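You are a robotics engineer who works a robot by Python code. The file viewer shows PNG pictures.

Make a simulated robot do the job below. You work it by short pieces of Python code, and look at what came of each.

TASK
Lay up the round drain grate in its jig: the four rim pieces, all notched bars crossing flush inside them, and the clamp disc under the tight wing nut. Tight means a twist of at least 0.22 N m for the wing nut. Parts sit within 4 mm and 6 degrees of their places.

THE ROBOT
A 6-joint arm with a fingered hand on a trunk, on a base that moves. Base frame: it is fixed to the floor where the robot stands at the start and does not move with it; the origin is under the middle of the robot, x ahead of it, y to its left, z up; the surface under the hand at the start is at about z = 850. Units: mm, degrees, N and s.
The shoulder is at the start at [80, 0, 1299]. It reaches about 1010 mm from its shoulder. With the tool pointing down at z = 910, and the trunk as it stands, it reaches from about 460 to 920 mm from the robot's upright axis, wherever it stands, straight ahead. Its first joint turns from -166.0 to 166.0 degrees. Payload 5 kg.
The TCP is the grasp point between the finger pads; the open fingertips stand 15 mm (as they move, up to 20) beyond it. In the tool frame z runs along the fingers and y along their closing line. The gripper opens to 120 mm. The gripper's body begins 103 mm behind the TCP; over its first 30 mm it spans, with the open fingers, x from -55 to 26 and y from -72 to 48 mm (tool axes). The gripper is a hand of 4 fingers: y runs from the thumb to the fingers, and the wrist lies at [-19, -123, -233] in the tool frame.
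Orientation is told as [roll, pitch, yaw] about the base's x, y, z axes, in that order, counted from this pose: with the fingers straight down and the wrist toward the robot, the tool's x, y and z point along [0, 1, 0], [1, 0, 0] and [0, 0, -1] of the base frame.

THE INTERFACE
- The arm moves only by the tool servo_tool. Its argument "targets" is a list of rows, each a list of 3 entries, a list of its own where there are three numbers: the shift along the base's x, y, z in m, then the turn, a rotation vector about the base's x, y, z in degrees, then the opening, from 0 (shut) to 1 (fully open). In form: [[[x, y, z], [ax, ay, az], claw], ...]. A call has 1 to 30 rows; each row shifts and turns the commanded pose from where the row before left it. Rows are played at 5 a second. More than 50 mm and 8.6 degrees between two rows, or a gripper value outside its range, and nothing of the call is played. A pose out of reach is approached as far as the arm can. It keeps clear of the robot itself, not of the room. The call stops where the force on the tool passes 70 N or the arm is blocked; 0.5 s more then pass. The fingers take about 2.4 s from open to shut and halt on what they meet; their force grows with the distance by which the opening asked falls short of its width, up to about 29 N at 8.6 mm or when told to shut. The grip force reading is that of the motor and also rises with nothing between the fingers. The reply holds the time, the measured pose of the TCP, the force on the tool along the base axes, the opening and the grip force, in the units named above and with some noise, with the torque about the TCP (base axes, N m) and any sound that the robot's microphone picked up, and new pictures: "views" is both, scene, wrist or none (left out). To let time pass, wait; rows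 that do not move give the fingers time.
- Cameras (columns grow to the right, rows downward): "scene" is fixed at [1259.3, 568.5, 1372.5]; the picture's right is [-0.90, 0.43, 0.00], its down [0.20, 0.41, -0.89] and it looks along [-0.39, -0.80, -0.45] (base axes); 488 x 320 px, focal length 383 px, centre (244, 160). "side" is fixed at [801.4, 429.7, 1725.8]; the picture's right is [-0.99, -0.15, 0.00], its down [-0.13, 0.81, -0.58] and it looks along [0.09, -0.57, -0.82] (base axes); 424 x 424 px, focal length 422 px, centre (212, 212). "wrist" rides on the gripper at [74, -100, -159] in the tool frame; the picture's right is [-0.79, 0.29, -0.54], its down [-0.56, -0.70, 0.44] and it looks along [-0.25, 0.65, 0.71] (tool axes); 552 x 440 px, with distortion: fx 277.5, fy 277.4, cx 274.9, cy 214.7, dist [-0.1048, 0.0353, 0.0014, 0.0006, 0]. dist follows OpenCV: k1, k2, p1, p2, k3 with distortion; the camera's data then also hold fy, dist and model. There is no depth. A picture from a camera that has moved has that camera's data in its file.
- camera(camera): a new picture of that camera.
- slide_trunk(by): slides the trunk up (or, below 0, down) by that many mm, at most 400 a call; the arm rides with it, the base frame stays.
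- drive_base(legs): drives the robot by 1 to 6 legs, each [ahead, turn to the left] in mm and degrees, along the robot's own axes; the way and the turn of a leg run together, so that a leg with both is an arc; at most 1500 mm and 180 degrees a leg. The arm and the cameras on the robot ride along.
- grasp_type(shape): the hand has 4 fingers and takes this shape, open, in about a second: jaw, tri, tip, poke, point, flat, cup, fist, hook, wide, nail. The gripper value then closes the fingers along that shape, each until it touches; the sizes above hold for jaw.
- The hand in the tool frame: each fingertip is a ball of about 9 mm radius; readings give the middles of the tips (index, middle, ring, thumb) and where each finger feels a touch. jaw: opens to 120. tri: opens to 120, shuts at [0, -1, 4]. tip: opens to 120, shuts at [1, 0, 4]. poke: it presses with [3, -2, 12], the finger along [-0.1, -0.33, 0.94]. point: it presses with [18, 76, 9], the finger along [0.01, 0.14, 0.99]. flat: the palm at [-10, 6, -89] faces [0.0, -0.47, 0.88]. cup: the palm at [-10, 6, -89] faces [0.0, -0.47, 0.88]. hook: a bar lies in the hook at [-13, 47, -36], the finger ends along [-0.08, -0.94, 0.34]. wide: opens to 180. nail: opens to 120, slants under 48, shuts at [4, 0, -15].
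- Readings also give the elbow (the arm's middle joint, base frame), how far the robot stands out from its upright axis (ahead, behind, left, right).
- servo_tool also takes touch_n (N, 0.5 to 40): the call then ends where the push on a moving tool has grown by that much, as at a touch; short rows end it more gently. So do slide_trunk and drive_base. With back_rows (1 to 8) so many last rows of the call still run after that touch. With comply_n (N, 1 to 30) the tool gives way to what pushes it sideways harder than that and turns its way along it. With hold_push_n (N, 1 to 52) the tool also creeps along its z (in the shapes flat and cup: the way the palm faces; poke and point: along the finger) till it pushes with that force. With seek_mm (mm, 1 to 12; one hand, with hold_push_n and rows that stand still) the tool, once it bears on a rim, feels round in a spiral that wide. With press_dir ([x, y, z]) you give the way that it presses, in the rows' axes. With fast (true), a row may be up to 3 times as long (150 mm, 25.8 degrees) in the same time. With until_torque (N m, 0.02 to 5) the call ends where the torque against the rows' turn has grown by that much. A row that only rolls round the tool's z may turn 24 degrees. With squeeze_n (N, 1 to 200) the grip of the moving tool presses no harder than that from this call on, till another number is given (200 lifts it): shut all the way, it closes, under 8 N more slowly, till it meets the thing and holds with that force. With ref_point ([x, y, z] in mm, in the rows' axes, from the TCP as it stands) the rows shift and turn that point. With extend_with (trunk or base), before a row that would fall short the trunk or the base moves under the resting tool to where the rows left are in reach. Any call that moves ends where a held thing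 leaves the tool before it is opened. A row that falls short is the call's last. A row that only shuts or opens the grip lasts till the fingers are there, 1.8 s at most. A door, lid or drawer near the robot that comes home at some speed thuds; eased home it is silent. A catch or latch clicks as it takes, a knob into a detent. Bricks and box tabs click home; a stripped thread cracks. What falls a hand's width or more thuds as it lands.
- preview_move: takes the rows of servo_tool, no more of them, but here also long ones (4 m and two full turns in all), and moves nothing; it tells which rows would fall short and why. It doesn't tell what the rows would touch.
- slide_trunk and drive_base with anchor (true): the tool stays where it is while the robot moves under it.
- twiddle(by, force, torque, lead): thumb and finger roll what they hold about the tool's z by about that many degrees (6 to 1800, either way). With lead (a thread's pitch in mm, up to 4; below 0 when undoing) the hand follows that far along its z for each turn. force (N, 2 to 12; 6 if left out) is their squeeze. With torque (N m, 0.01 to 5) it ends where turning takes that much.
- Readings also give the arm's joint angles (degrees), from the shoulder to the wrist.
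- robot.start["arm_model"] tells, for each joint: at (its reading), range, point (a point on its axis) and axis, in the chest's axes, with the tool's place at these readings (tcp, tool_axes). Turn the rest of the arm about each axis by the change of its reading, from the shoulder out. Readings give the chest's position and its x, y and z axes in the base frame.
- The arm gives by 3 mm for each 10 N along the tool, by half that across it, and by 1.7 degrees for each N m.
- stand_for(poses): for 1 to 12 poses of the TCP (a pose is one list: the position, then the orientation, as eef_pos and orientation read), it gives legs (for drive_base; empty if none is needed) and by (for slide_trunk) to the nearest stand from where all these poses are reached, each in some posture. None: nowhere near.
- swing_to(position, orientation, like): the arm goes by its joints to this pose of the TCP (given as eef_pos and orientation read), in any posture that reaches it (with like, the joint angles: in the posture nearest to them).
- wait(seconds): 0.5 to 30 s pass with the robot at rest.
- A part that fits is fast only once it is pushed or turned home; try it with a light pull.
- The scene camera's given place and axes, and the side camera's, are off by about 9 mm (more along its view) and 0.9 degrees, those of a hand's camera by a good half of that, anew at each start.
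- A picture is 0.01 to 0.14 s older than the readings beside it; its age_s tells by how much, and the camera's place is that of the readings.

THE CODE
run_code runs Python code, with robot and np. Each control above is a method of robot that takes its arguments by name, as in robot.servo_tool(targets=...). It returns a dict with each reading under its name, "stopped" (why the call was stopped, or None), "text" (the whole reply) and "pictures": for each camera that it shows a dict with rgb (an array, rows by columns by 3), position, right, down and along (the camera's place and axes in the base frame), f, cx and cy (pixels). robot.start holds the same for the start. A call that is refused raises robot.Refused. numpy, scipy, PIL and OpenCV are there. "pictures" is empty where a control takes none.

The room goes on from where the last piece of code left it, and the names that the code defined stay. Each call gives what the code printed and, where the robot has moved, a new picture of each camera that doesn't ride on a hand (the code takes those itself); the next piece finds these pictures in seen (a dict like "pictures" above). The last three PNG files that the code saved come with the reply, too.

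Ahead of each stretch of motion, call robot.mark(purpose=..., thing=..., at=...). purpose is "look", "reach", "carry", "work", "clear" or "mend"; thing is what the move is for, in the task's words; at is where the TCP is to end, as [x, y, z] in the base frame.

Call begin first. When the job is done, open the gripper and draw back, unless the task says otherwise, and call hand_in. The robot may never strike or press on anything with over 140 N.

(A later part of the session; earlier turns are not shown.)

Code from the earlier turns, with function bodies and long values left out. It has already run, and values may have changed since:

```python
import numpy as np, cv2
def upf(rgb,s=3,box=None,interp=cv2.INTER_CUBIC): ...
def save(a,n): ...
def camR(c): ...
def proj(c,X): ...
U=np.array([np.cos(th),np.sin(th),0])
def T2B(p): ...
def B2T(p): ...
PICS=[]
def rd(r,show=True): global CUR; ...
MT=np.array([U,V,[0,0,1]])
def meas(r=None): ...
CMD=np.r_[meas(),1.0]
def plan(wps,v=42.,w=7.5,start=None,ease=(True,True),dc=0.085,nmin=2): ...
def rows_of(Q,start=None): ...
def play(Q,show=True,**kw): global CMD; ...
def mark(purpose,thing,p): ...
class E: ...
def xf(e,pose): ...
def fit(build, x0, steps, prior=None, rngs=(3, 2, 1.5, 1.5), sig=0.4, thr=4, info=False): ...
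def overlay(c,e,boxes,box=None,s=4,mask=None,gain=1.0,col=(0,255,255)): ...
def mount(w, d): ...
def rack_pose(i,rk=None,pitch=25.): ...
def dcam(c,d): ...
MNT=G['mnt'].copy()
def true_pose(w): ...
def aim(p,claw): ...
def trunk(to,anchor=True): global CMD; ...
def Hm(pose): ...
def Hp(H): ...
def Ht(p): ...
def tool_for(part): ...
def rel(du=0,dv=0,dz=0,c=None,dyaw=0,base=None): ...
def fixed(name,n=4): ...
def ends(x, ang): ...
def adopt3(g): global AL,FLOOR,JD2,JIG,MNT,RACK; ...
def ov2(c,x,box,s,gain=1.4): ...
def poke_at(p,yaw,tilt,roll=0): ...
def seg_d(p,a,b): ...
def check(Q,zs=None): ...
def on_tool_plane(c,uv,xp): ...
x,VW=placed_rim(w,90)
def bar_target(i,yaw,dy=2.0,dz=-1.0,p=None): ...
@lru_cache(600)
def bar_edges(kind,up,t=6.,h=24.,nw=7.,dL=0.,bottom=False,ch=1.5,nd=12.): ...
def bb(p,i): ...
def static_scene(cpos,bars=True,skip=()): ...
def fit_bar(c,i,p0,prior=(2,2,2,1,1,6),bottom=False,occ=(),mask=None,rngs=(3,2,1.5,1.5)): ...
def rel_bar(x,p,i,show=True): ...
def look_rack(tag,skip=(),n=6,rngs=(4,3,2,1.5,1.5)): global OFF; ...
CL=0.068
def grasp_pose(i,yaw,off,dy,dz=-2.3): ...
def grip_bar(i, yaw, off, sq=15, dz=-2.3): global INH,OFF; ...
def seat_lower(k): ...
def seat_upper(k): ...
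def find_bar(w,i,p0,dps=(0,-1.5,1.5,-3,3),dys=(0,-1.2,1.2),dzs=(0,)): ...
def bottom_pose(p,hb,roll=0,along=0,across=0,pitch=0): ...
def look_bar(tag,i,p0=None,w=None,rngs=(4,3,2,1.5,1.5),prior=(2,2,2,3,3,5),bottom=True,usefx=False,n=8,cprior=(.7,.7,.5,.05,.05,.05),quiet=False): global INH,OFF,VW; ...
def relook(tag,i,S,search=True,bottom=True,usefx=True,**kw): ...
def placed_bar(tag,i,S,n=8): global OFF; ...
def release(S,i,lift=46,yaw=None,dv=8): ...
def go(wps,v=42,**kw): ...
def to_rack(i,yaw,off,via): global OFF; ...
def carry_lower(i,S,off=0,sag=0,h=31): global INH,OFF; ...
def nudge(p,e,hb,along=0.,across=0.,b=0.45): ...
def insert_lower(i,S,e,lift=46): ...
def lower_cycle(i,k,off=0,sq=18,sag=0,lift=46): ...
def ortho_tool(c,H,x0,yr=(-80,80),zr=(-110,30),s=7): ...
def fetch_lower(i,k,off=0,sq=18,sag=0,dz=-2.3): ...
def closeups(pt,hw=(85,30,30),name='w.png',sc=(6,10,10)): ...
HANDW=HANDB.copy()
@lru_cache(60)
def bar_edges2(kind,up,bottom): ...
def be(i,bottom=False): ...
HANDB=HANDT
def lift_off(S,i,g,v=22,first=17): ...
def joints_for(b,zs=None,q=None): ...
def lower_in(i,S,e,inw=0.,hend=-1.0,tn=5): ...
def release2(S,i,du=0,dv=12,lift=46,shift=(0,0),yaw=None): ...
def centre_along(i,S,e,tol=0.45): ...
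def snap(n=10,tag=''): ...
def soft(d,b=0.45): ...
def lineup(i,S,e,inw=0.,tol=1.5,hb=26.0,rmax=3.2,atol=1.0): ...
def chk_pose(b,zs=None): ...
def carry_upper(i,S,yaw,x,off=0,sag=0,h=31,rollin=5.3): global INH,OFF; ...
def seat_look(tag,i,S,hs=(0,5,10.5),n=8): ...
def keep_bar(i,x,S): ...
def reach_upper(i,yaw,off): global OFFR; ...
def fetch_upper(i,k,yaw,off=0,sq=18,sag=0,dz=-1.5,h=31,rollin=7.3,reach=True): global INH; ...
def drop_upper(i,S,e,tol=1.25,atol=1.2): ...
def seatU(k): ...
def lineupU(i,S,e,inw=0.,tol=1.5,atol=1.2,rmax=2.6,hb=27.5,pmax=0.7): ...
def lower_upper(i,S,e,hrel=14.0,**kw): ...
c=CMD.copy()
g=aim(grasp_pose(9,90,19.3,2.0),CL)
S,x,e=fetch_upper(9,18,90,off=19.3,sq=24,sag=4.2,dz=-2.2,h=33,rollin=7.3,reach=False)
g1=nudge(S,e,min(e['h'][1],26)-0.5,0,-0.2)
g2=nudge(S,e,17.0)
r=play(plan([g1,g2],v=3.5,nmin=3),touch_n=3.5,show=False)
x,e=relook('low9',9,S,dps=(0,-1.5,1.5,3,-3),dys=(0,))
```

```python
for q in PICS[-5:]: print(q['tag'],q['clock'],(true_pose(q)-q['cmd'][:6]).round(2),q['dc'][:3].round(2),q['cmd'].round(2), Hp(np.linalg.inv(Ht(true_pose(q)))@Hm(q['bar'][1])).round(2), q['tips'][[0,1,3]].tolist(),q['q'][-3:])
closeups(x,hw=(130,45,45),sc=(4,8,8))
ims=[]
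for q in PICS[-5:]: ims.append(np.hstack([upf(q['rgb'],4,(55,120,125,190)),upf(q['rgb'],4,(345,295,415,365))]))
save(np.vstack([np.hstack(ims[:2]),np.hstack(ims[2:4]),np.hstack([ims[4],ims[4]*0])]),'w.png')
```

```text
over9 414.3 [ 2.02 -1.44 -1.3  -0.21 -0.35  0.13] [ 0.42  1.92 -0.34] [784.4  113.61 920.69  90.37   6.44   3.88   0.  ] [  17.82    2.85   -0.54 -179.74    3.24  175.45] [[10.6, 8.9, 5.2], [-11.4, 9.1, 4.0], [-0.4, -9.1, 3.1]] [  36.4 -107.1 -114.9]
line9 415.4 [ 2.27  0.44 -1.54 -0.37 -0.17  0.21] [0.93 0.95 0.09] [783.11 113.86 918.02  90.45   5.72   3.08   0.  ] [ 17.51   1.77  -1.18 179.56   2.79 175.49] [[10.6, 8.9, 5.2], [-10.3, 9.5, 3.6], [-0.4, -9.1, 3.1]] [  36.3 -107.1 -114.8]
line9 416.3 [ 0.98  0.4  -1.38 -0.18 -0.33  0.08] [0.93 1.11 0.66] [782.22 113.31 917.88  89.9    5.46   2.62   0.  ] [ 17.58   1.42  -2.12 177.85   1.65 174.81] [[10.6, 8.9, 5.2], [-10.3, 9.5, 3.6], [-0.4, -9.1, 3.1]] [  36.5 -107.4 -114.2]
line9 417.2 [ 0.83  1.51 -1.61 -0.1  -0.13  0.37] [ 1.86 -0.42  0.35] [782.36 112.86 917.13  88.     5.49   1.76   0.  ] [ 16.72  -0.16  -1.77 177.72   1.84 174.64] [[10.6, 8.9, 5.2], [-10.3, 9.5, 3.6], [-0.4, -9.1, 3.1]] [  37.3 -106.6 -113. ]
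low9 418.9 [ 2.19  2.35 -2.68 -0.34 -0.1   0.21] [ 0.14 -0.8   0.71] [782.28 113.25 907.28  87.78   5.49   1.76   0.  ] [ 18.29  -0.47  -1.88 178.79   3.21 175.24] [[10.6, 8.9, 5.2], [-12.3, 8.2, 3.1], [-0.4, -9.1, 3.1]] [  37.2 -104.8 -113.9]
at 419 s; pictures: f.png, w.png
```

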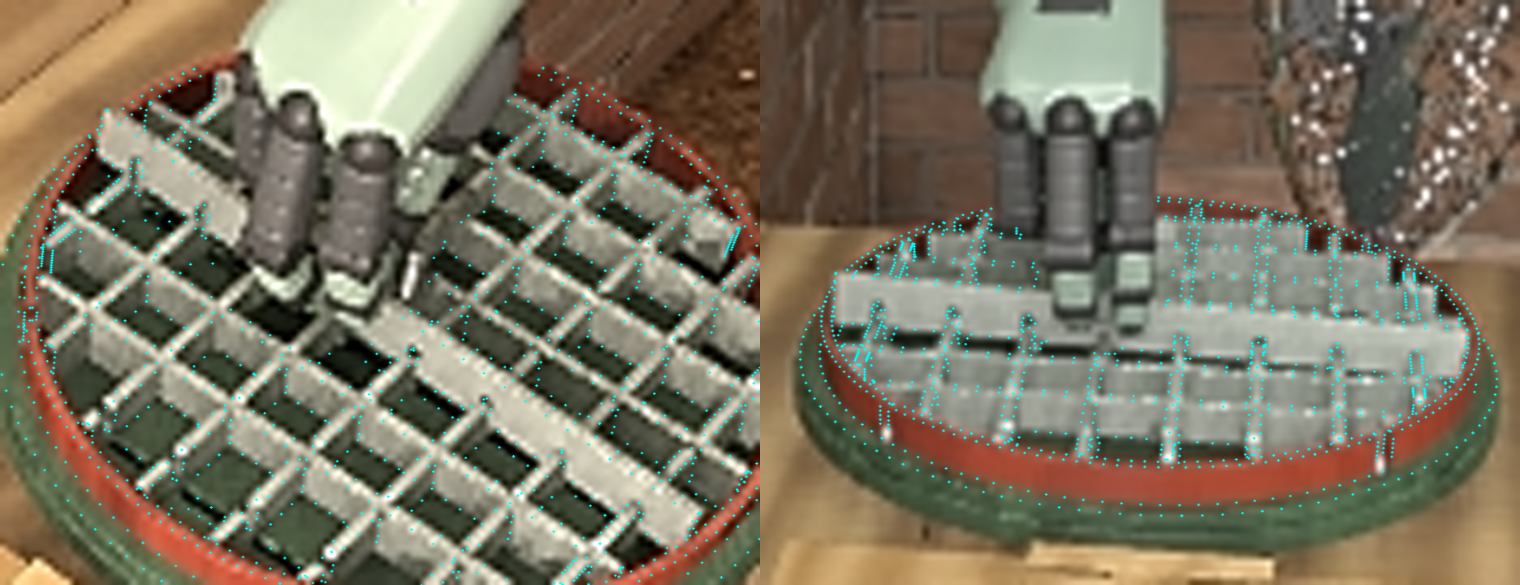

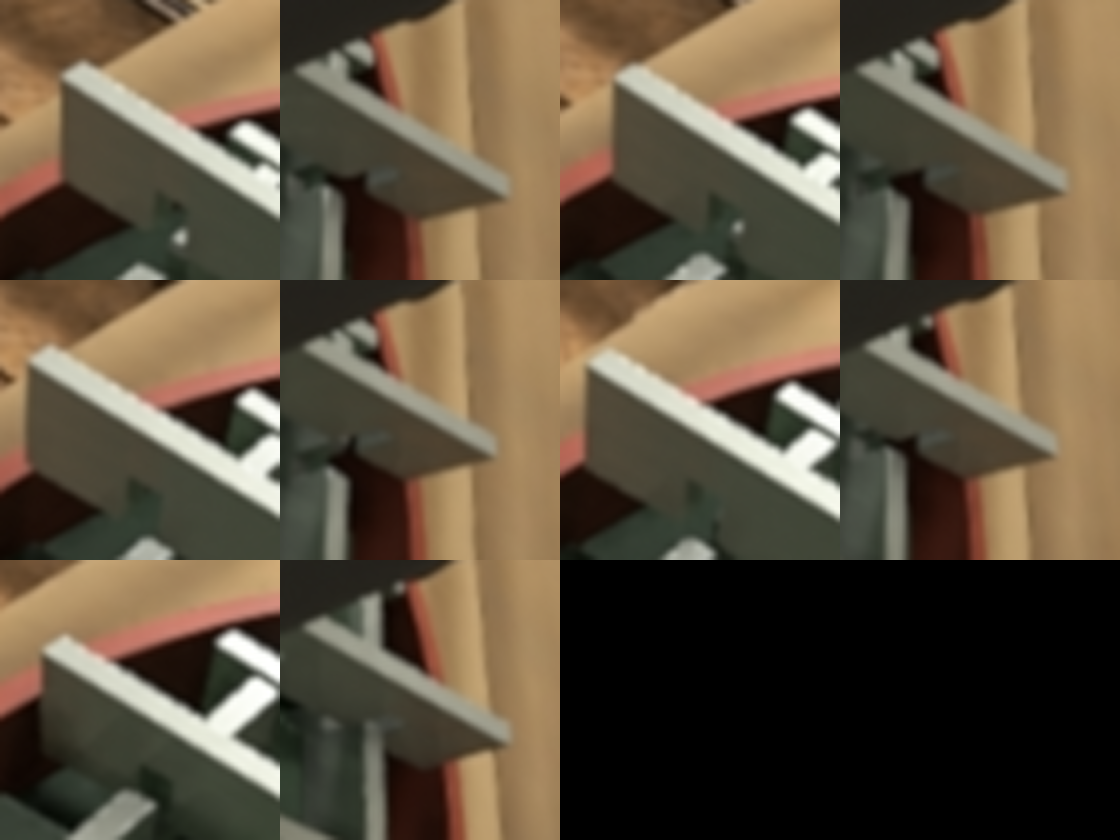

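```python
g=aim(tool_for(bottom_pose(S,16.6,0.5,0.2,0.1,0)),0); print(g-CMD)
r=play(plan([g],v=2.0,w=0.8,nmin=3),touch_n=5,show=False); print(r['stopped'],B2T(r['contact_force']).round(1),B2T(r['moment']).round(2),r['fingertips'])
x,e=relook('low9',9,S,dps=(0,-1,1),dys=(0,1,-1))
save(overlay(VW[0][0],VW[0][1],VW[0][2],s=2.5,mask=HANDB),'w.png')
```

```text
[ 0.28743134  0.18365886  0.1524006   1.32762783 -0.20453671  1.34983353  0.        ]
None [-0.6  0.5 -2.2] [-0.01 -0.03  0.01] [[10.6, 8.9, 5.2], [-13.2, 9.0, 2.9], [-33.3, -4.8, -78.4], [-0.4, -9.1, 3.1]]
low9 bar [766.69 114.08 907.18  -0.2   -0.51  -0.34] n 83 med 0.35 cam [-0.25  0.6   0.02] inhand [18.   1.  -0.2]
   along 0.54 across [-1.15 -1.61 -2.08] height [14.8 16.1 17.5] roll -0.3
at 420 s; pictures: scene, side, w.png
```

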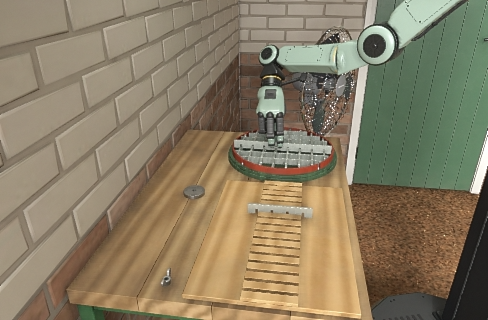

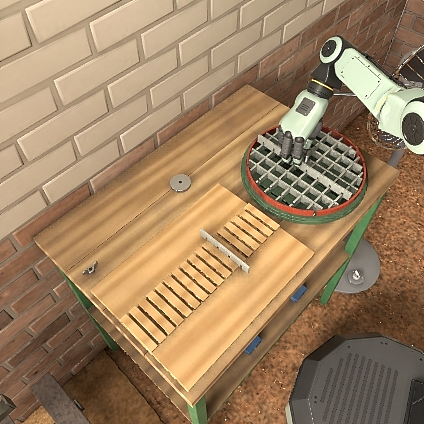

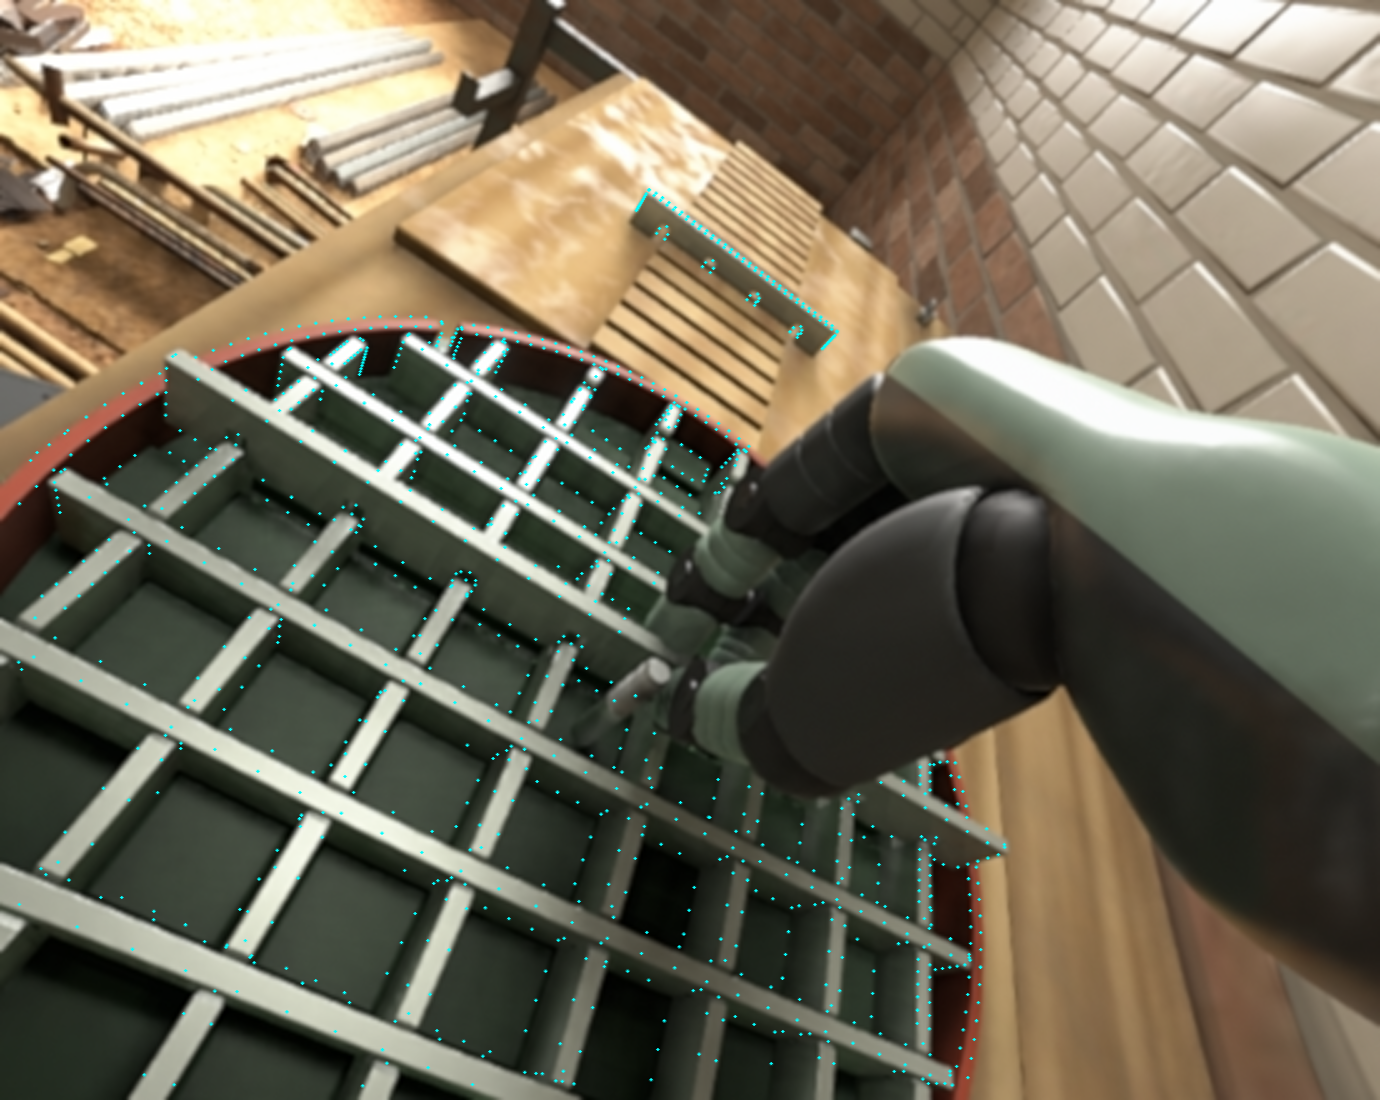

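```python
def refit(tag,i,S,inh,n=8):
    w=snap(n,tag); tp=true_pose(w); p0=Hp(Ht(tp)@inh)
    x=look_bar(tag,i,p0=p0,w=w,rngs=(6,4,3,2,1.5,1.25),bottom=True,usefx=True,cprior=(1.2,1.2,1.,.1,.1,.1)); return x,rel_bar(x,S,i)
q=PICS[-2]; tpq=true_pose(q); tpq[:3]+=q['dc'][:3]; inh=np.linalg.inv(Ht(tpq))@Hm(q['bar'][1])
x,e=refit('low9',9,S,inh); print(PICS[-1]['dc'].round(2))
save(overlay(VW[0][0],VW[0][1],VW[0][2],s=2.5,mask=HANDB),'w.png')
```

```text
low9 bar [766.63 114.99 907.88  -0.27  -0.47   0.37] n 88 med 0.23 cam [-0.13  2.23 -0.04] inhand [18.2  0.3 -1. ]
   along 0.47 across [ 0.25 -0.4  -1.05] height [15.6 16.8 18. ] roll 0.4
[-0.13  2.23 -0.04  0.06  0.13 -0.17]
at 420 s; pictures: w.png
```

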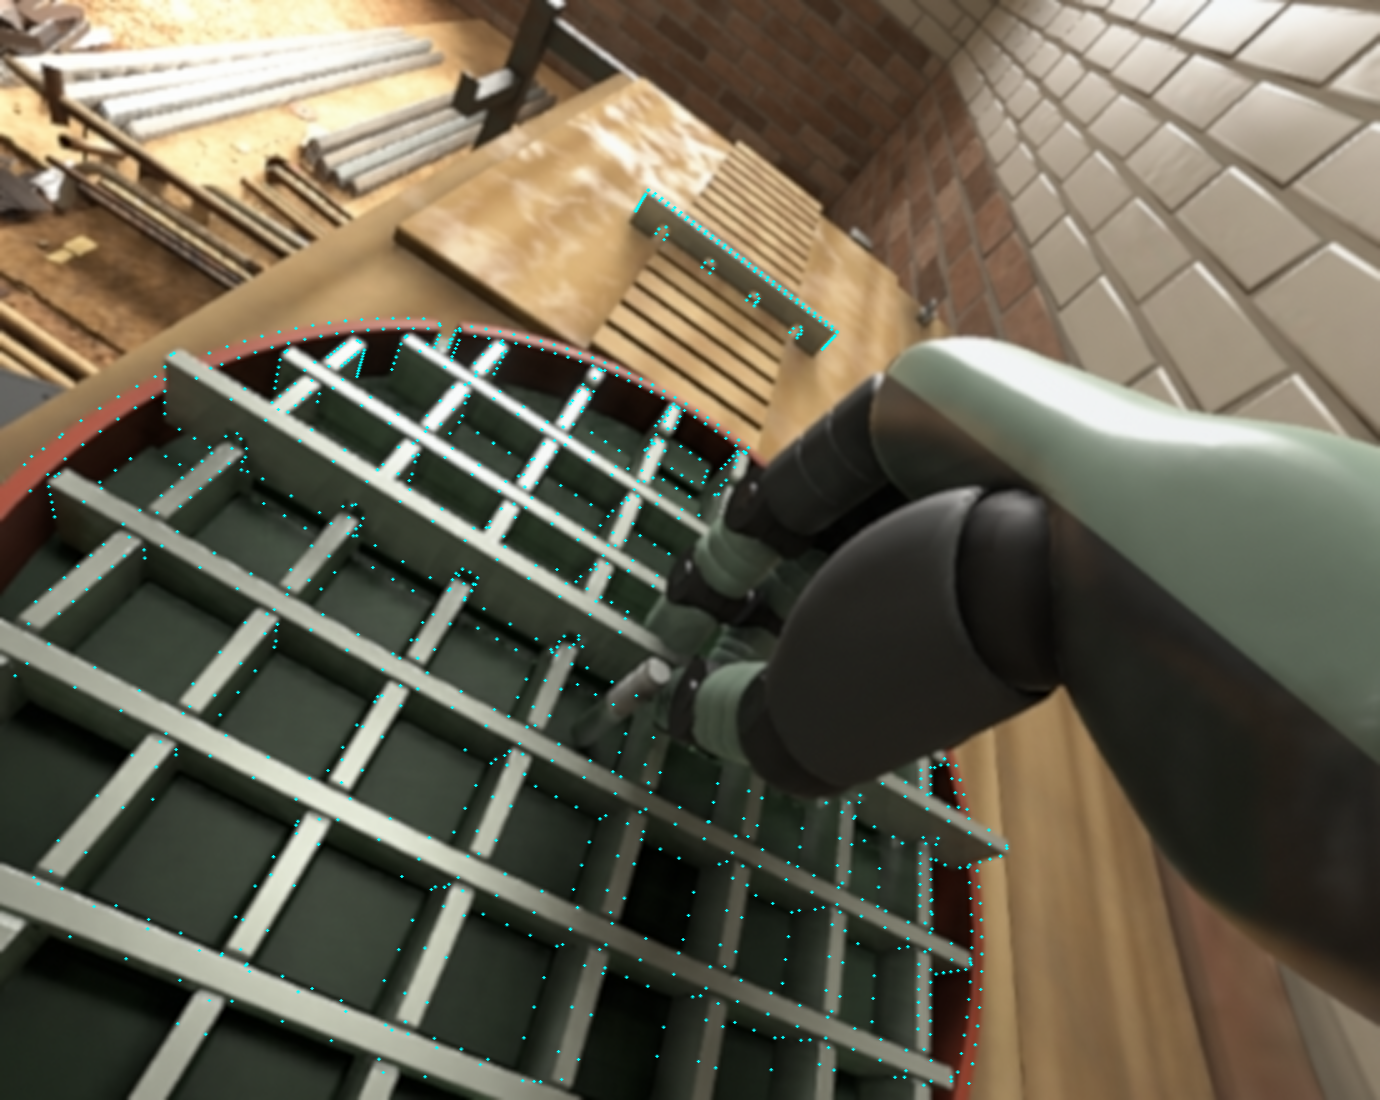

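```python
x,e=drop_upper(9,S,e)
print(CUR['text'])
```

```text
drop9 bar [767.06 115.27 891.24  -0.49   0.26  -0.9 ] n 35 med 0.38 cam [ 0.33 -0.07  0.18] inhand [17.4  1.5 15.9]
   along 0.59 across [ 0.56 -0.65 -1.86] height [ 0.9  0.2 -0.5] roll -0.9
clock: 421.8
eef_pos: [711.9, -346.6, 905.9]
orientation: [3.0, -5.0, 54.9]
contact_force: [0.7, -0.5, -0.3]
mean force: [-0.11, 0.01, -1.03]
moment: [0.01, -0.04, -0.01]
finger_gap: 7.6
finger_force: 0.0
shape: tri
fingertips: [[10.2, 12.9, 5.0], [-12.3, 11.7, 4.8], [-32.4, -8.1, -66.3], [-0.2, -14.4, 4.2]]
joint angles: [47.5, 37.3, 0.0, 45.2, 36.0, -105.0, -115.1]
elbow: [509.8, -181.7, 1206.6]
joints allow a turn about the tool's z of: [230.0, -20.0]
trunk travel left (down, up): [-787.0, 53.0]
robot x, y, heading: [308.5, 85.2, -16.1]
stands out: [576.0, 296.0, 338.0, 516.0]
chest position: [309.9, 86.0, 1508.8]
chest axes: [[0.9607, -0.2775, 0.0], [0.2775, 0.9607, 0.0001], [0.0, -0.0001, 1.0]]
stops so far: 1
at 422 s; pictures: scene, side, w.png
```

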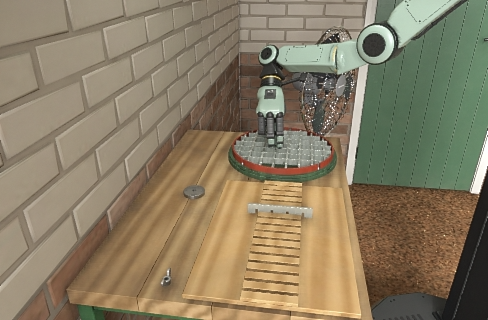

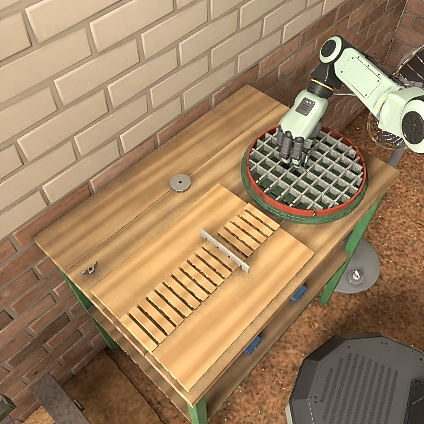

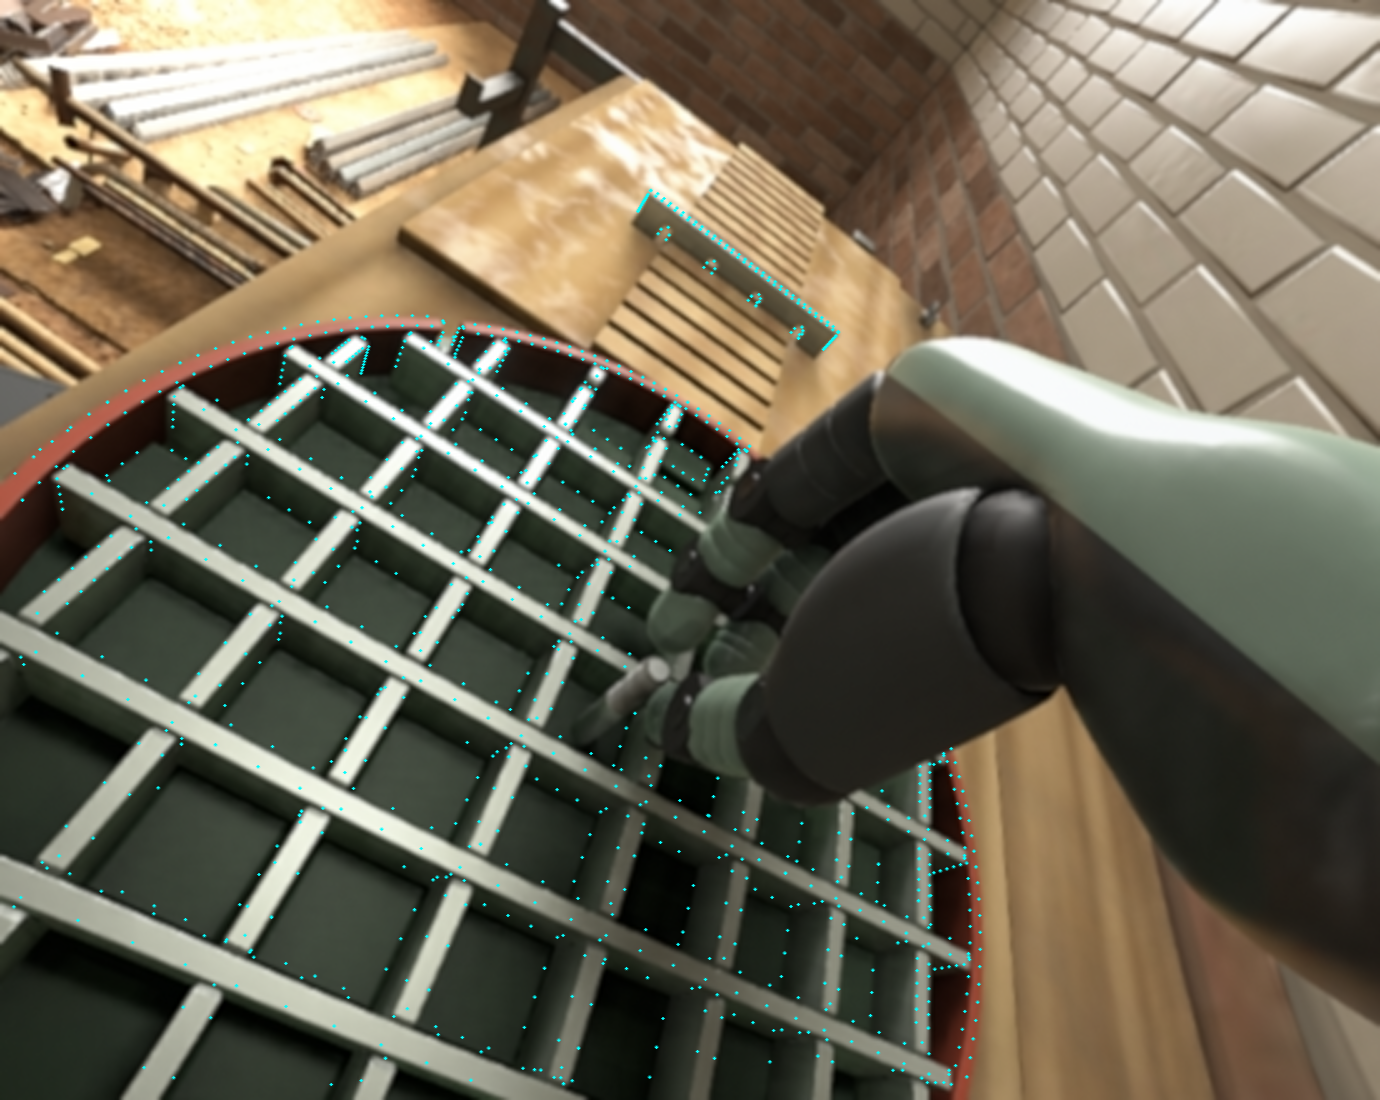

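```python
c=CMD.copy(); p=rack_pose(10); OFFR=[0.8,1.0,0,0,0,0]
to_rack(10,90,0,[[c[0]+1,c[1]+10,c[2]+18,c[3],c[4]*.7,c[5]*.7],[c[0]*.6+p[0]*.4,250,940,90,1,0],[p[0],p[1]-28,934,90,0,0]])
S,x,e=fetch_upper(10,126,90,sq=16,rollin=6.0,reach=False)
print(CMD,CUR['fingertips'],CUR['joint angles']); closeups(x)
```

```text
n 12 q4min 52 q6min -110 arm-over-bench 173 fan 14 err 0.0
hover [ 2.48  1.89 17.27 -0.28 -0.11  0.23] cam [0.26 0.43 0.06] 43 0.08 thumb [-0.5, -14.9, 2.9]
down [-1.74 -1.96 -0.25  0.2   0.02  0.13] F [ 0.  -0.6 -0.1] None
t 427.6 pose [752.13, 429.78, 883.8, 89.75, -0.1, 0.1] err [2.3, 1.5, -2.78, -0.11, -0.21, 0.33] F [-1.1, 0.5, -0.6] M [0.06, -0.02, 0.03] gap 1.9 ff 16.4 tips [10.3, 8.7, 4.7] [-0.5, -10.2, 2.6] ['mean force: [0.2, 0.72, 0.33]', 'touch: [[10.1, 3.0, 4.9], [-11.3, 3.0, 4.9], -, [-0.2, -1.6, 3.0]]']
grip10 bar [751.85 430.16 886.67  -0.01   0.08   0.59] n 54 med 0.07 cam [-0.06  0.05  0.06] inhand [-0.7 -0.2 -2.1]
n 12 q4min 72 q6min -109 arm-over-bench 163 fan 101 err 0.0
over10 bar [766.5  222.51 919.46   0.38   0.64   1.91] n 69 med 0.18 cam [-0.74  0.39 -0.06] inhand [-0.8  0.2 -1.2]
   along -0.17 across [-0.76 -0.24  0.28] height [29.3 28.4 27.6] roll 1.9
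[765.44731986 221.6255905  919.75691284  90.38147617   4.91551928   0.22032032   0.        ] [[12.3, 9.6, 4.6], [-12.4, 9.3, 5.3], [-33.1, -5.2, -77.7], [-0.5, -10.2, 2.6]] [38.8, 23.0, 0.0, 71.8, 40.8, -107.6, -102.3]
at 430 s; pictures: scene, side, w.png, f.png
```

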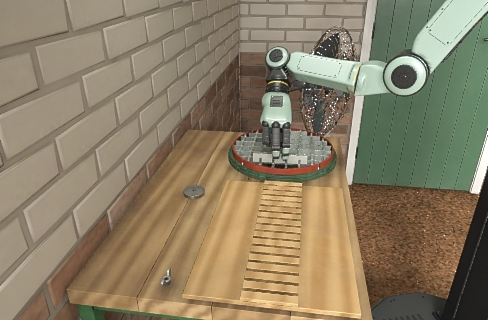

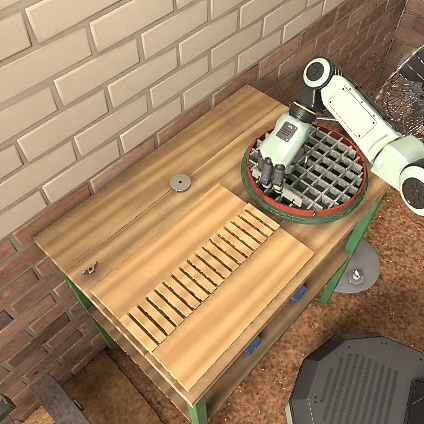

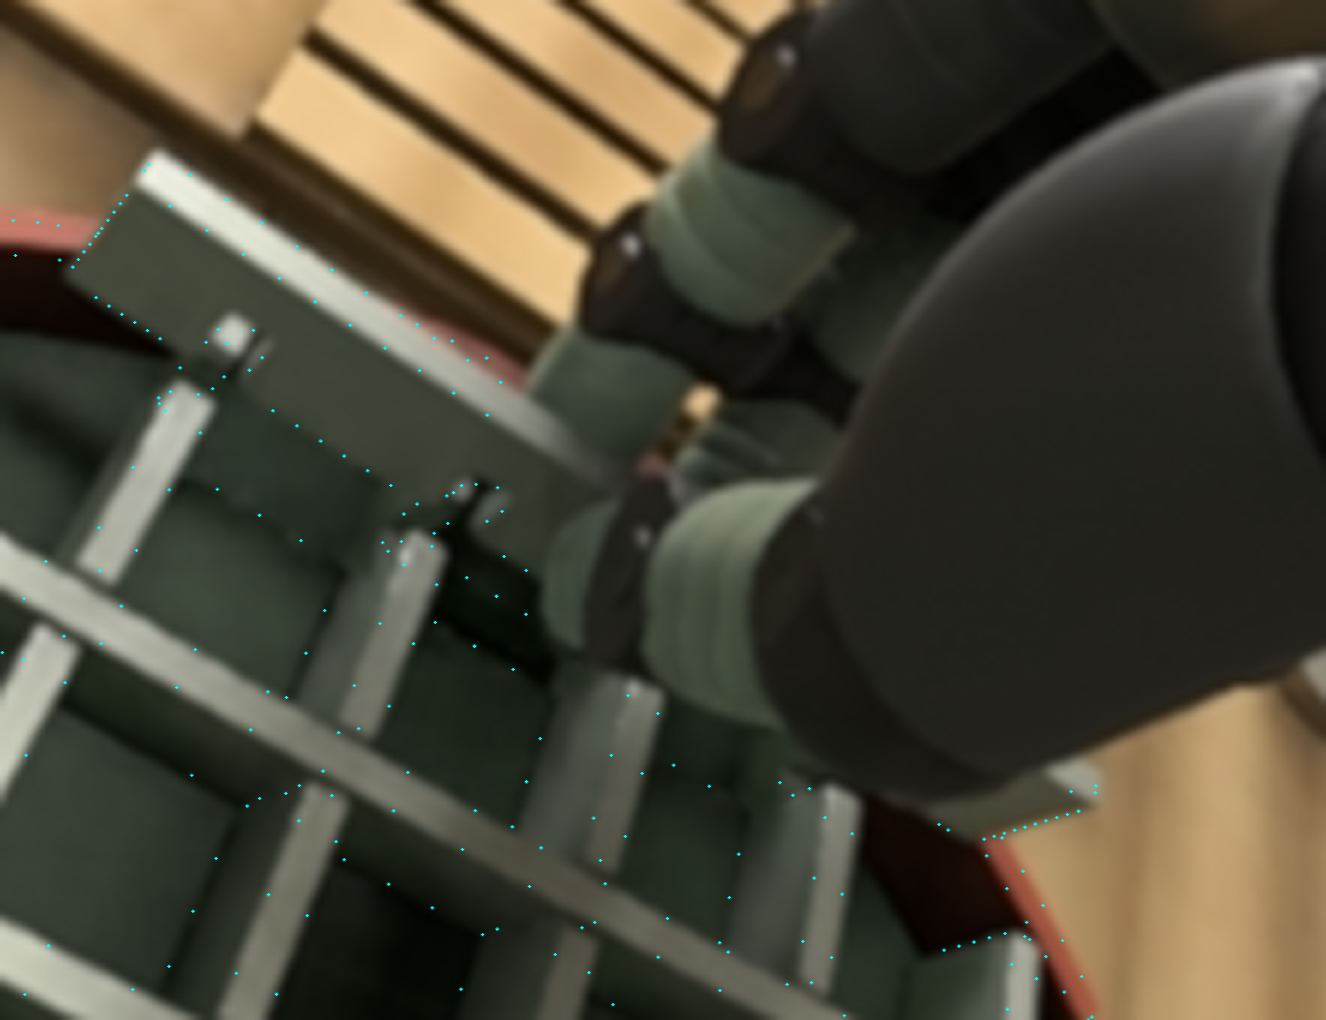

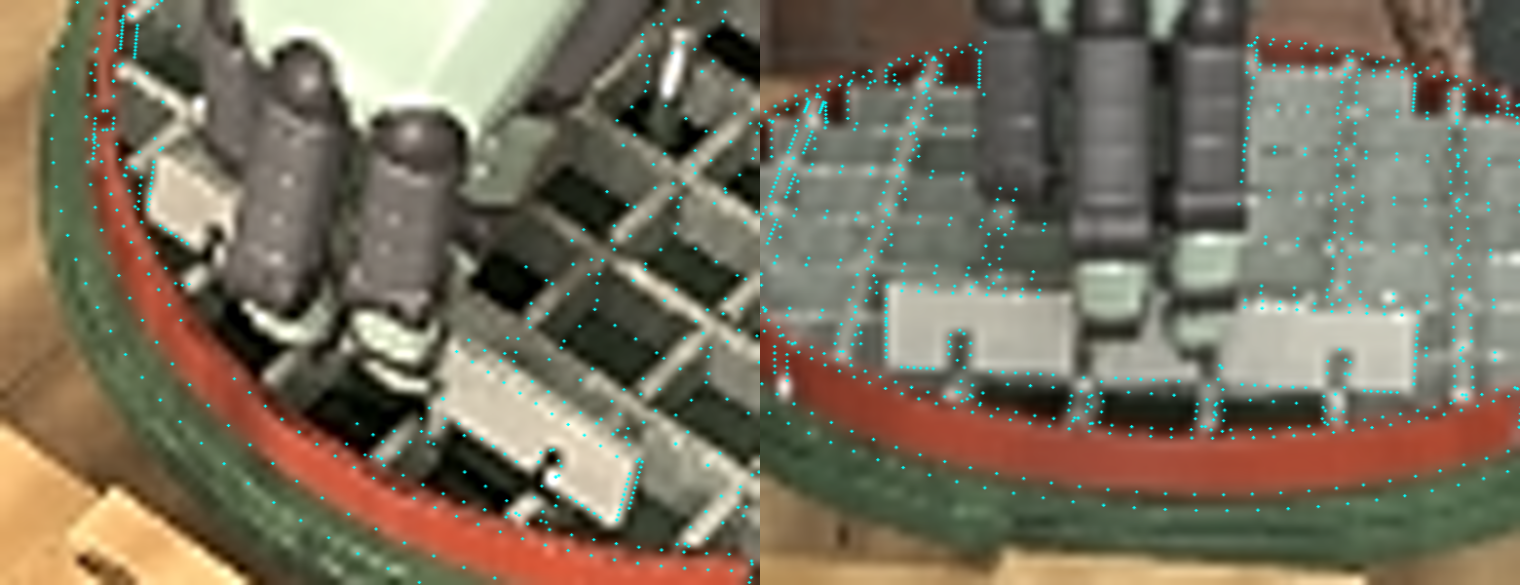

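```python
x,e=lower_upper(10,S,e,14.0)
x,e=drop_upper(10,S,e)
```

```text
None [-0.5 -0.8 -2. ]
low10 bar [768.09 222.92 905.78  -0.21   0.11   0.99] n 60 med 0.18 cam [0.6  0.19 0.37] inhand [-0.5  0.  -1.8]
   along 1.65 across [ 0.04 -0.21 -0.46] height [14.9 14.7 14.6] roll 1.0
low10 bar [767.36 222.82 905.73  -0.16  -0.36   1.19] n 59 med 0.20 cam [-0.08  0.47  0.86] inhand [-0.6 -0.  -1.7]
   along 1.12 across [-0.04 -0.23 -0.42] height [14.2 14.7 15.2] roll 1.2
drop10 bar [766.51 223.71 890.76  -0.5    0.29  -0.74] n 46 med 0.15 cam [-0.09  0.59  0.94] inhand [ 0.1 -0.3 13.8]
   along -0.01 across [ 0.48 -0.15 -0.78] height [ 0.1 -0.3 -0.7] roll -0.7
at 434 s; pictures: scene, side, w.png
```

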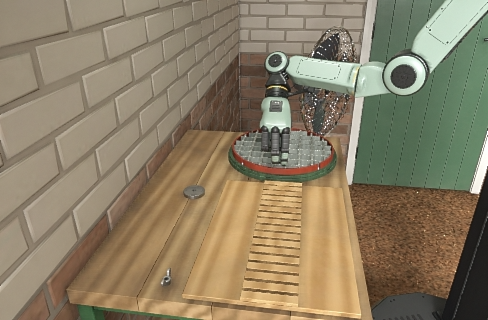

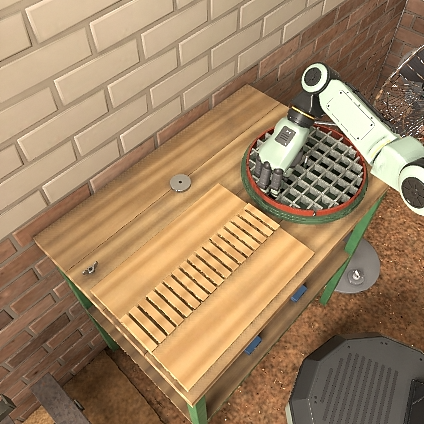

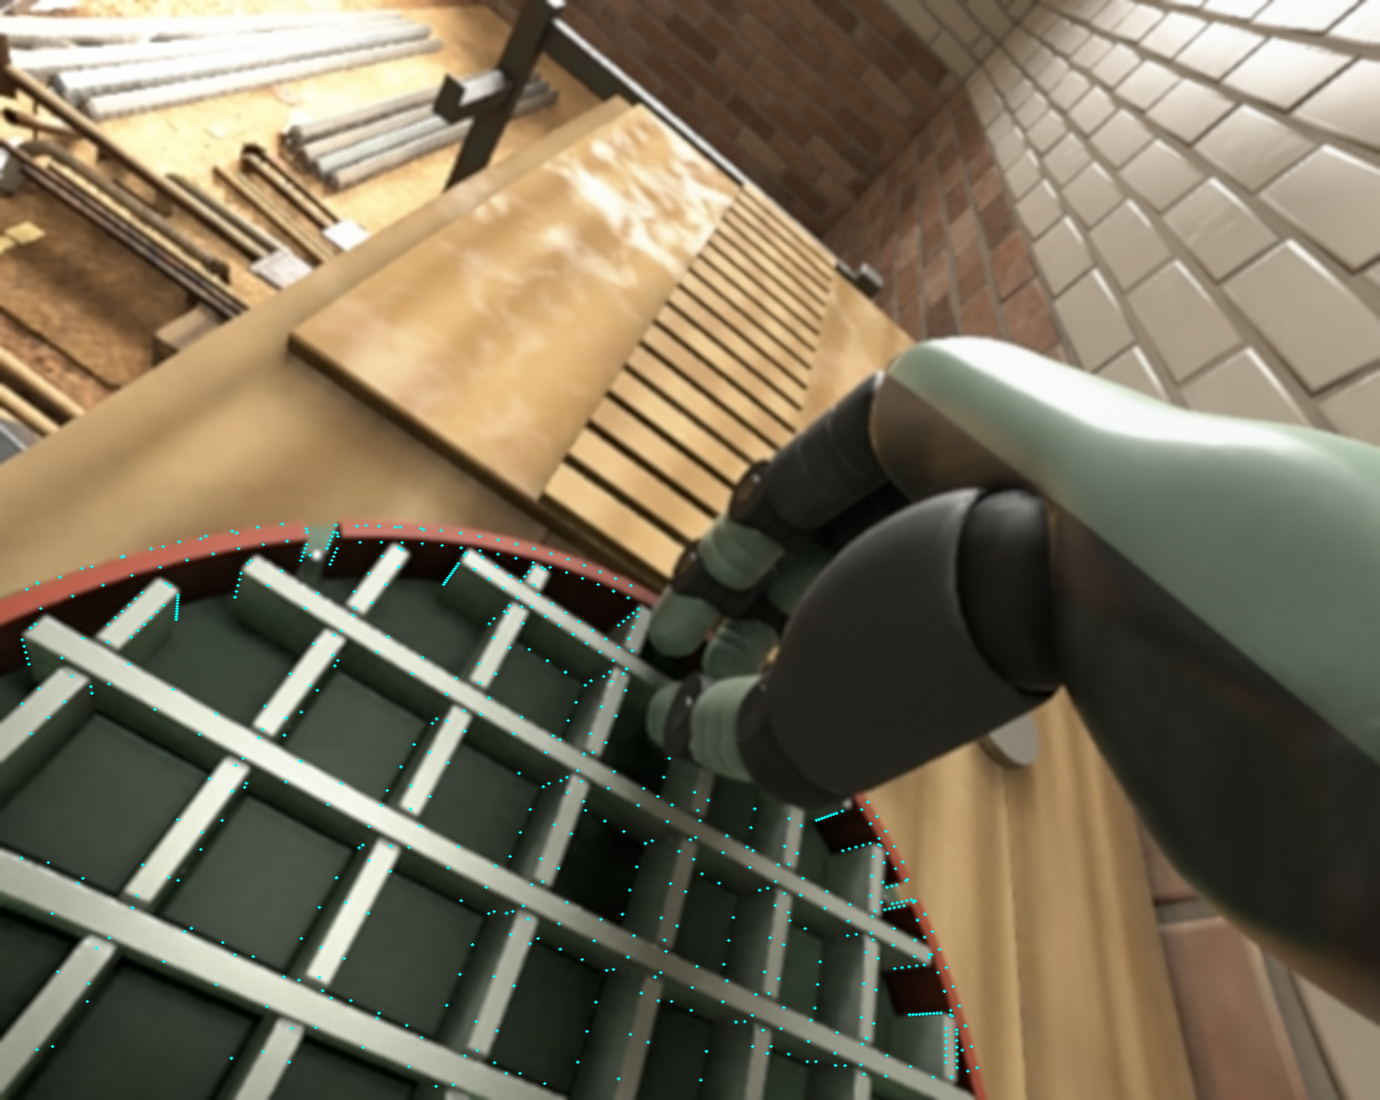

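```python
print([k for k in dir(E) if not k.startswith('_')])
def wcam(q): 
    c=mount(q,MNT); return dcam(c,q['dc']) if 'dc' in q and len(q['dc'])==6 else c
def views_of(pt,minpx=0):
    out=[]
    for n,q in enumerate(PICS):
        c=wcam(q); Y=(np.array(pt,float)-c['position'])@camR(c).T
        if Y[2]<30 or np.hypot(Y[0],Y[1])>1.2*Y[2]: continue
        p=proj(c,pt)[0]
        if 25<p[0]<527 and 25<p[1]<415 and not HANDW[int(p[1]),int(p[0])]: out.append((round(float(np.linalg.norm(Y))),n,q['tag'],p.round(0).tolist(),'dc' in q))
    return sorted(out)
print(views_of([979,351,863])[:25]); print(views_of([940,674,862])[:25])
```

```text
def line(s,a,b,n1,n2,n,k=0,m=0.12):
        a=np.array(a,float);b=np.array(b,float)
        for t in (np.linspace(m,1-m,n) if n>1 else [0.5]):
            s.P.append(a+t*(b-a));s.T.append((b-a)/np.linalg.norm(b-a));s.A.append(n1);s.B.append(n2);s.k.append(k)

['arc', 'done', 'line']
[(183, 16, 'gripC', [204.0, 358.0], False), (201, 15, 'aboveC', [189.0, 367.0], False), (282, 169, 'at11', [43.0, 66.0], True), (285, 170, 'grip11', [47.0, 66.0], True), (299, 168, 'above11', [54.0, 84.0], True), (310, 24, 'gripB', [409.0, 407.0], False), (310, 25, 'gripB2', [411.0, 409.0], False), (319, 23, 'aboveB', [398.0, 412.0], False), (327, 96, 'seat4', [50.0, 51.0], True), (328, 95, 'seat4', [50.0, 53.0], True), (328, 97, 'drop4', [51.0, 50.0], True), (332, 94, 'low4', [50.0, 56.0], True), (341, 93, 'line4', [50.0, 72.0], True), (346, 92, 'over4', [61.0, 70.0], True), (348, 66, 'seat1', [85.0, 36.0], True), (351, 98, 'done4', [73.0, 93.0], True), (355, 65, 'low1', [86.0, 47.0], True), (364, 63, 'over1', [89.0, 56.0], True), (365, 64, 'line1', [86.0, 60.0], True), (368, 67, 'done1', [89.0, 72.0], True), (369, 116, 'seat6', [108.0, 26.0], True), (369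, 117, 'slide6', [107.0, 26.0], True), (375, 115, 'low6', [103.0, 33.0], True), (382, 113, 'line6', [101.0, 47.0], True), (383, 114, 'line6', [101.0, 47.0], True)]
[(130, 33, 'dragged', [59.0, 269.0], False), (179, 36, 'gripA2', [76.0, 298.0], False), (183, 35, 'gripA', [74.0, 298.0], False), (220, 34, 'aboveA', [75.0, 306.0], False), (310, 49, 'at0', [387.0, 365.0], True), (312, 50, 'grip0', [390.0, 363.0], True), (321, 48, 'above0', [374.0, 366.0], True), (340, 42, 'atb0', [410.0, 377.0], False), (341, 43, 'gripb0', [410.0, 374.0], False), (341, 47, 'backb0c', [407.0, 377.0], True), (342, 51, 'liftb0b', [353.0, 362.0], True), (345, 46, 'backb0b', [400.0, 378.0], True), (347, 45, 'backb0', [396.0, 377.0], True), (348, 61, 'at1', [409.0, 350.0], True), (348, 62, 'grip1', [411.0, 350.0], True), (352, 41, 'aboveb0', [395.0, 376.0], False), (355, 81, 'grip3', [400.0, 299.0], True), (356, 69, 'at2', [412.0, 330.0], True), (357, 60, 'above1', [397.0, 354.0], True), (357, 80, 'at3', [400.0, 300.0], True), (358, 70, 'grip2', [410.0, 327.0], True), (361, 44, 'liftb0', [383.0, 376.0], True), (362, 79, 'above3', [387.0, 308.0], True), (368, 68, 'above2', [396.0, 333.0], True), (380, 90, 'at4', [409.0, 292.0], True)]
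at 434 s; pictures: none, as the robot has not moved
```

```python
def disc_edges(R,t,r,cpos=None):
    e=E()
    e.arc([0,0,0],R,0,355,1,1,72,0); e.arc([0,0,0],r,0,340,-1,1,18,1); e.arc([0,0,-t],R,0,355,1,-1,72,2)
    return e.done()
def disc_vis(c,e):  # hole edge: all; outer top: all; bottom: facing the camera
    return e
ids=[16,15,169,170,168,96,92,98,63,24,23]
cams=[wcam(PICS[n]) for n in ids]
def bd(y,geo):
    e=xf(disc_edges(y[3],y[4],y[5]),[y[0],y[1],y[2],0,0,0])
    return [(dcam(c,np.r_[y[6+3*k:9+3*k],0,0,0]),e,[] if geo else None,HANDW) for k,c in enumerate(cams)]
y,st=fit(bd,np.r_[979,351,863,27.5,10,4.6,np.zeros(3*len(ids))],0.02,[5,5,4,3,3,2]+[.6]*(3*len(ids)),rngs=(5,3,2,1.5,1.5),thr=4)
print(y[:6].round(2),st['sd'][:6].round(2),st['n'],st['med']); print(y[6:].reshape(-1,3).round(1).tolist()); DISC=y[:6].copy()
V=bd(y,True); ims=[]
for k in (0,1,2,5,6,9):
    c,e_,bx,m=V[k]; p=proj(c,y[:3])[0].astype(int); h=55; x0=int(np.clip(p[0]-h,0,552-2*h)); y0=int(np.clip(p[1]-h,0,440-2*h)); ims.append(overlay(c,e_,bx,(x0,y0,x0+2*h,y0+2*h),4,m))
save(np.vstack([np.hstack(ims[:3]),np.hstack(ims[3:])]),'d.png')
ims=[]
for n in (33,36,34,49,48,61):
    c=wcam(PICS[n]); p=proj(c,[940,674,862])[0].astype(int); h=55 if n==33 else 40 if n<40 else 28; x0=int(np.clip(p[0]-h,0,552-2*h)); y0=int(np.clip(p[1]-h,0,440-2*h)); ims.append(cv2.resize(upf(c['rgb'],4,(x0,y0,x0+2*h,y0+2*h)),(460,460),interpolation=cv2.INTER_CUBIC)); print(n,c['position'].round(0))
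save(np.vstack([np.hstack(ims[:3]),np.hstack(ims[3:])]),'n.png')
```

```text
[980.23 350.6  861.41  27.94   9.31   4.2 ] [0.12 0.11 0.14 0.03 0.06 0.03] 1196 0.18520541094627452
[[-1.2, -0.0, 0.0], [-0.5, 0.6, 0.2], [0.1, 0.0, -0.1], [0.1, 0.0, -0.2], [0.1, 0.2, -0.0], [0.0, -0.3, -0.4], [0.1, 0.1, 0.2], [0.3, -0.3, -0.0], [0.0, -0.1, -0.0], [0.5, -0.2, 0.3], [0.5, 0.0, 0.1]]
Traceback (most recent call last):
  File "code143", line 6, in wcam
    c=mount(q,MNT); return dcam(c,q['dc']) if 'dc' in q and len(q['dc'])==6 else c
  File "code16", line 103, in mount
    c=camT(w); R=camR(c); c['position']=c['position']+R.T@np.array(d[:3]); R=Rot.from_rotvec(np.radians(d[3:6])).as_matrix()@R
  File "code12", line 8, in camT
    q['position']=B2T(c['position']); R=camR(c)@MT.T; q['right'],q['down'],q['along']=R; return q
                  ~~~^^^^^^^^^^^^^^^
  File "code6", line 6, in B2T
    p=np.asarray(p,float); return p@np.array([U,V,[0,0,1]]).T
                                    ~~~~~~~~^^^^^^^^^^^^^^^
ValueError: setting an array element with a sequence. The requested array has an inhomogeneous shape after 1 dimensions. The detected shape was (3,) + inhomogeneous part.
at 434 s; pictures: d.png
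```

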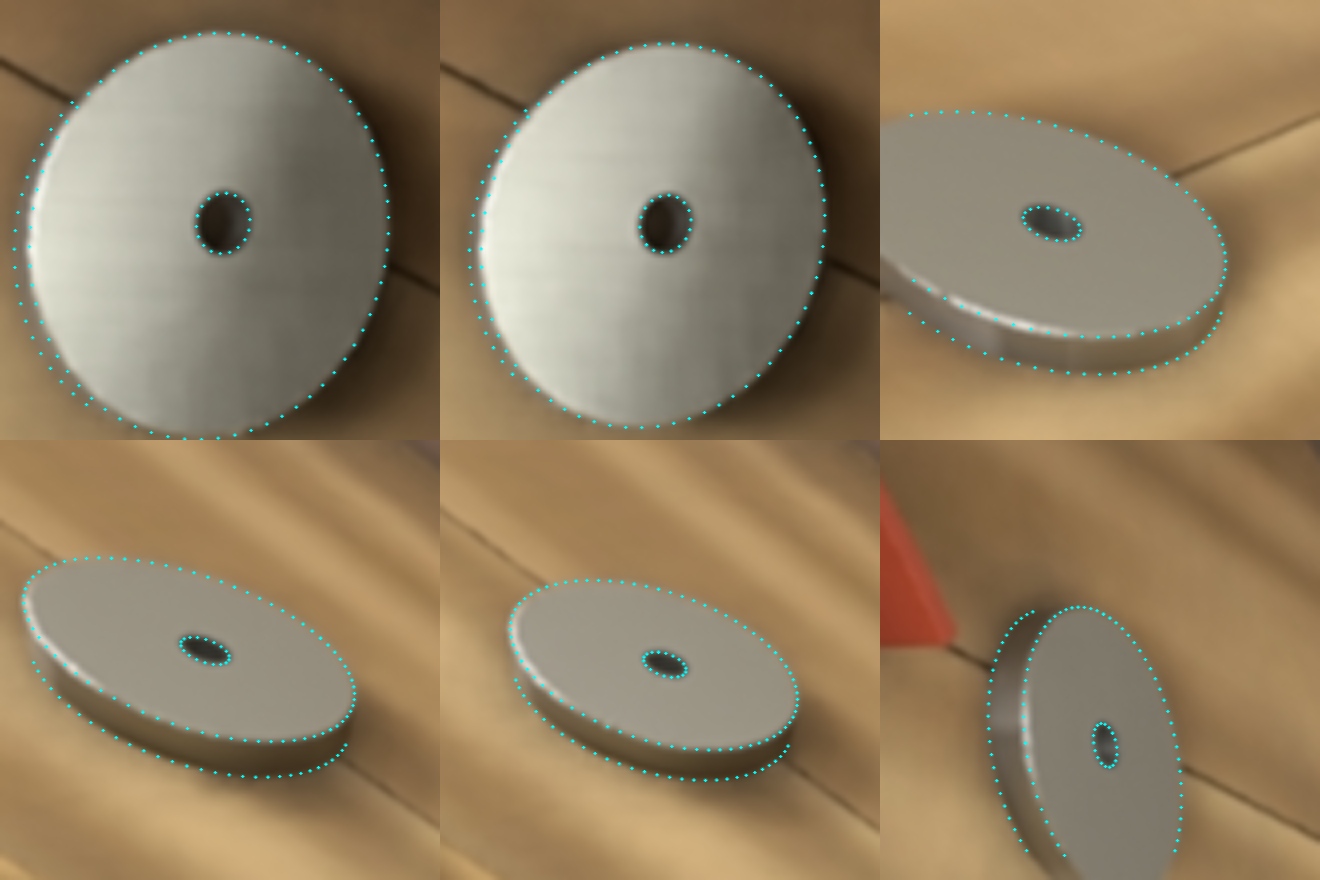

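```python
print(U,MT); V=np.array([-U[1],U[0],0.]); print(V,B2T(T2B([700,100,900])),meas())
ims=[]
for n in (33,36,34,49,48,61):
    c=wcam(PICS[n]); p=proj(c,[940,674,862])[0].astype(int); h=55 if n==33 else 40 if n<40 else 28; x0=int(np.clip(p[0]-h,0,552-2*h)); y0=int(np.clip(p[1]-h,0,440-2*h)); ims.append(cv2.resize(upf(c['rgb'],4,(x0,y0,x0+2*h,y0+2*h)),(460,460),interpolation=cv2.INTER_CUBIC)); print(n,c['position'].round(0),x0,y0,h)
save(np.vstack([np.hstack(ims[:3]),np.hstack(ims[3:])]),'n.png')
s_=fixed('side',24); c_=fixed('scene',24); ims=[]
for c in (s_,c_):
    p=proj(c,[940,674,862])[0].astype(int); h=16; ims.append(upf(c['rgb'],20,(p[0]-h,p[1]-h,p[0]+h,p[1]+h))); print(c['position'],p)
save(np.hstack(ims),'n2.png')
```

```text
[ 0.82753767 -0.56141019  0.        ] [[ 0.82753767 -0.56141019  0.        ]
 [ 0.56141019  0.82753767  0.        ]
 [ 0.          0.          1.        ]]
[0.56141019 0.82753767 0.        ] [700. 100. 900.] [766.4770432  223.56446999 903.2         89.85337788   4.8          0.3       ]
33 [853. 644. 955.] 3 214 55
36 [ 912.  650. 1037.] 36 258 40
34 [ 909.  648. 1079.] 34 265 40
49 [ 710.  578. 1047.] 359 337 28
48 [ 711.  575. 1064.] 346 337 28
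61 [ 674.  550. 1048.] 381 322 28
[ 429.42959888  805.03363982 1722.66155158] [ 90 271]
[ 719.56443384 1182.16907257 1376.66663712] [168 280]
at 434 s; pictures: n.png, n2.png
```

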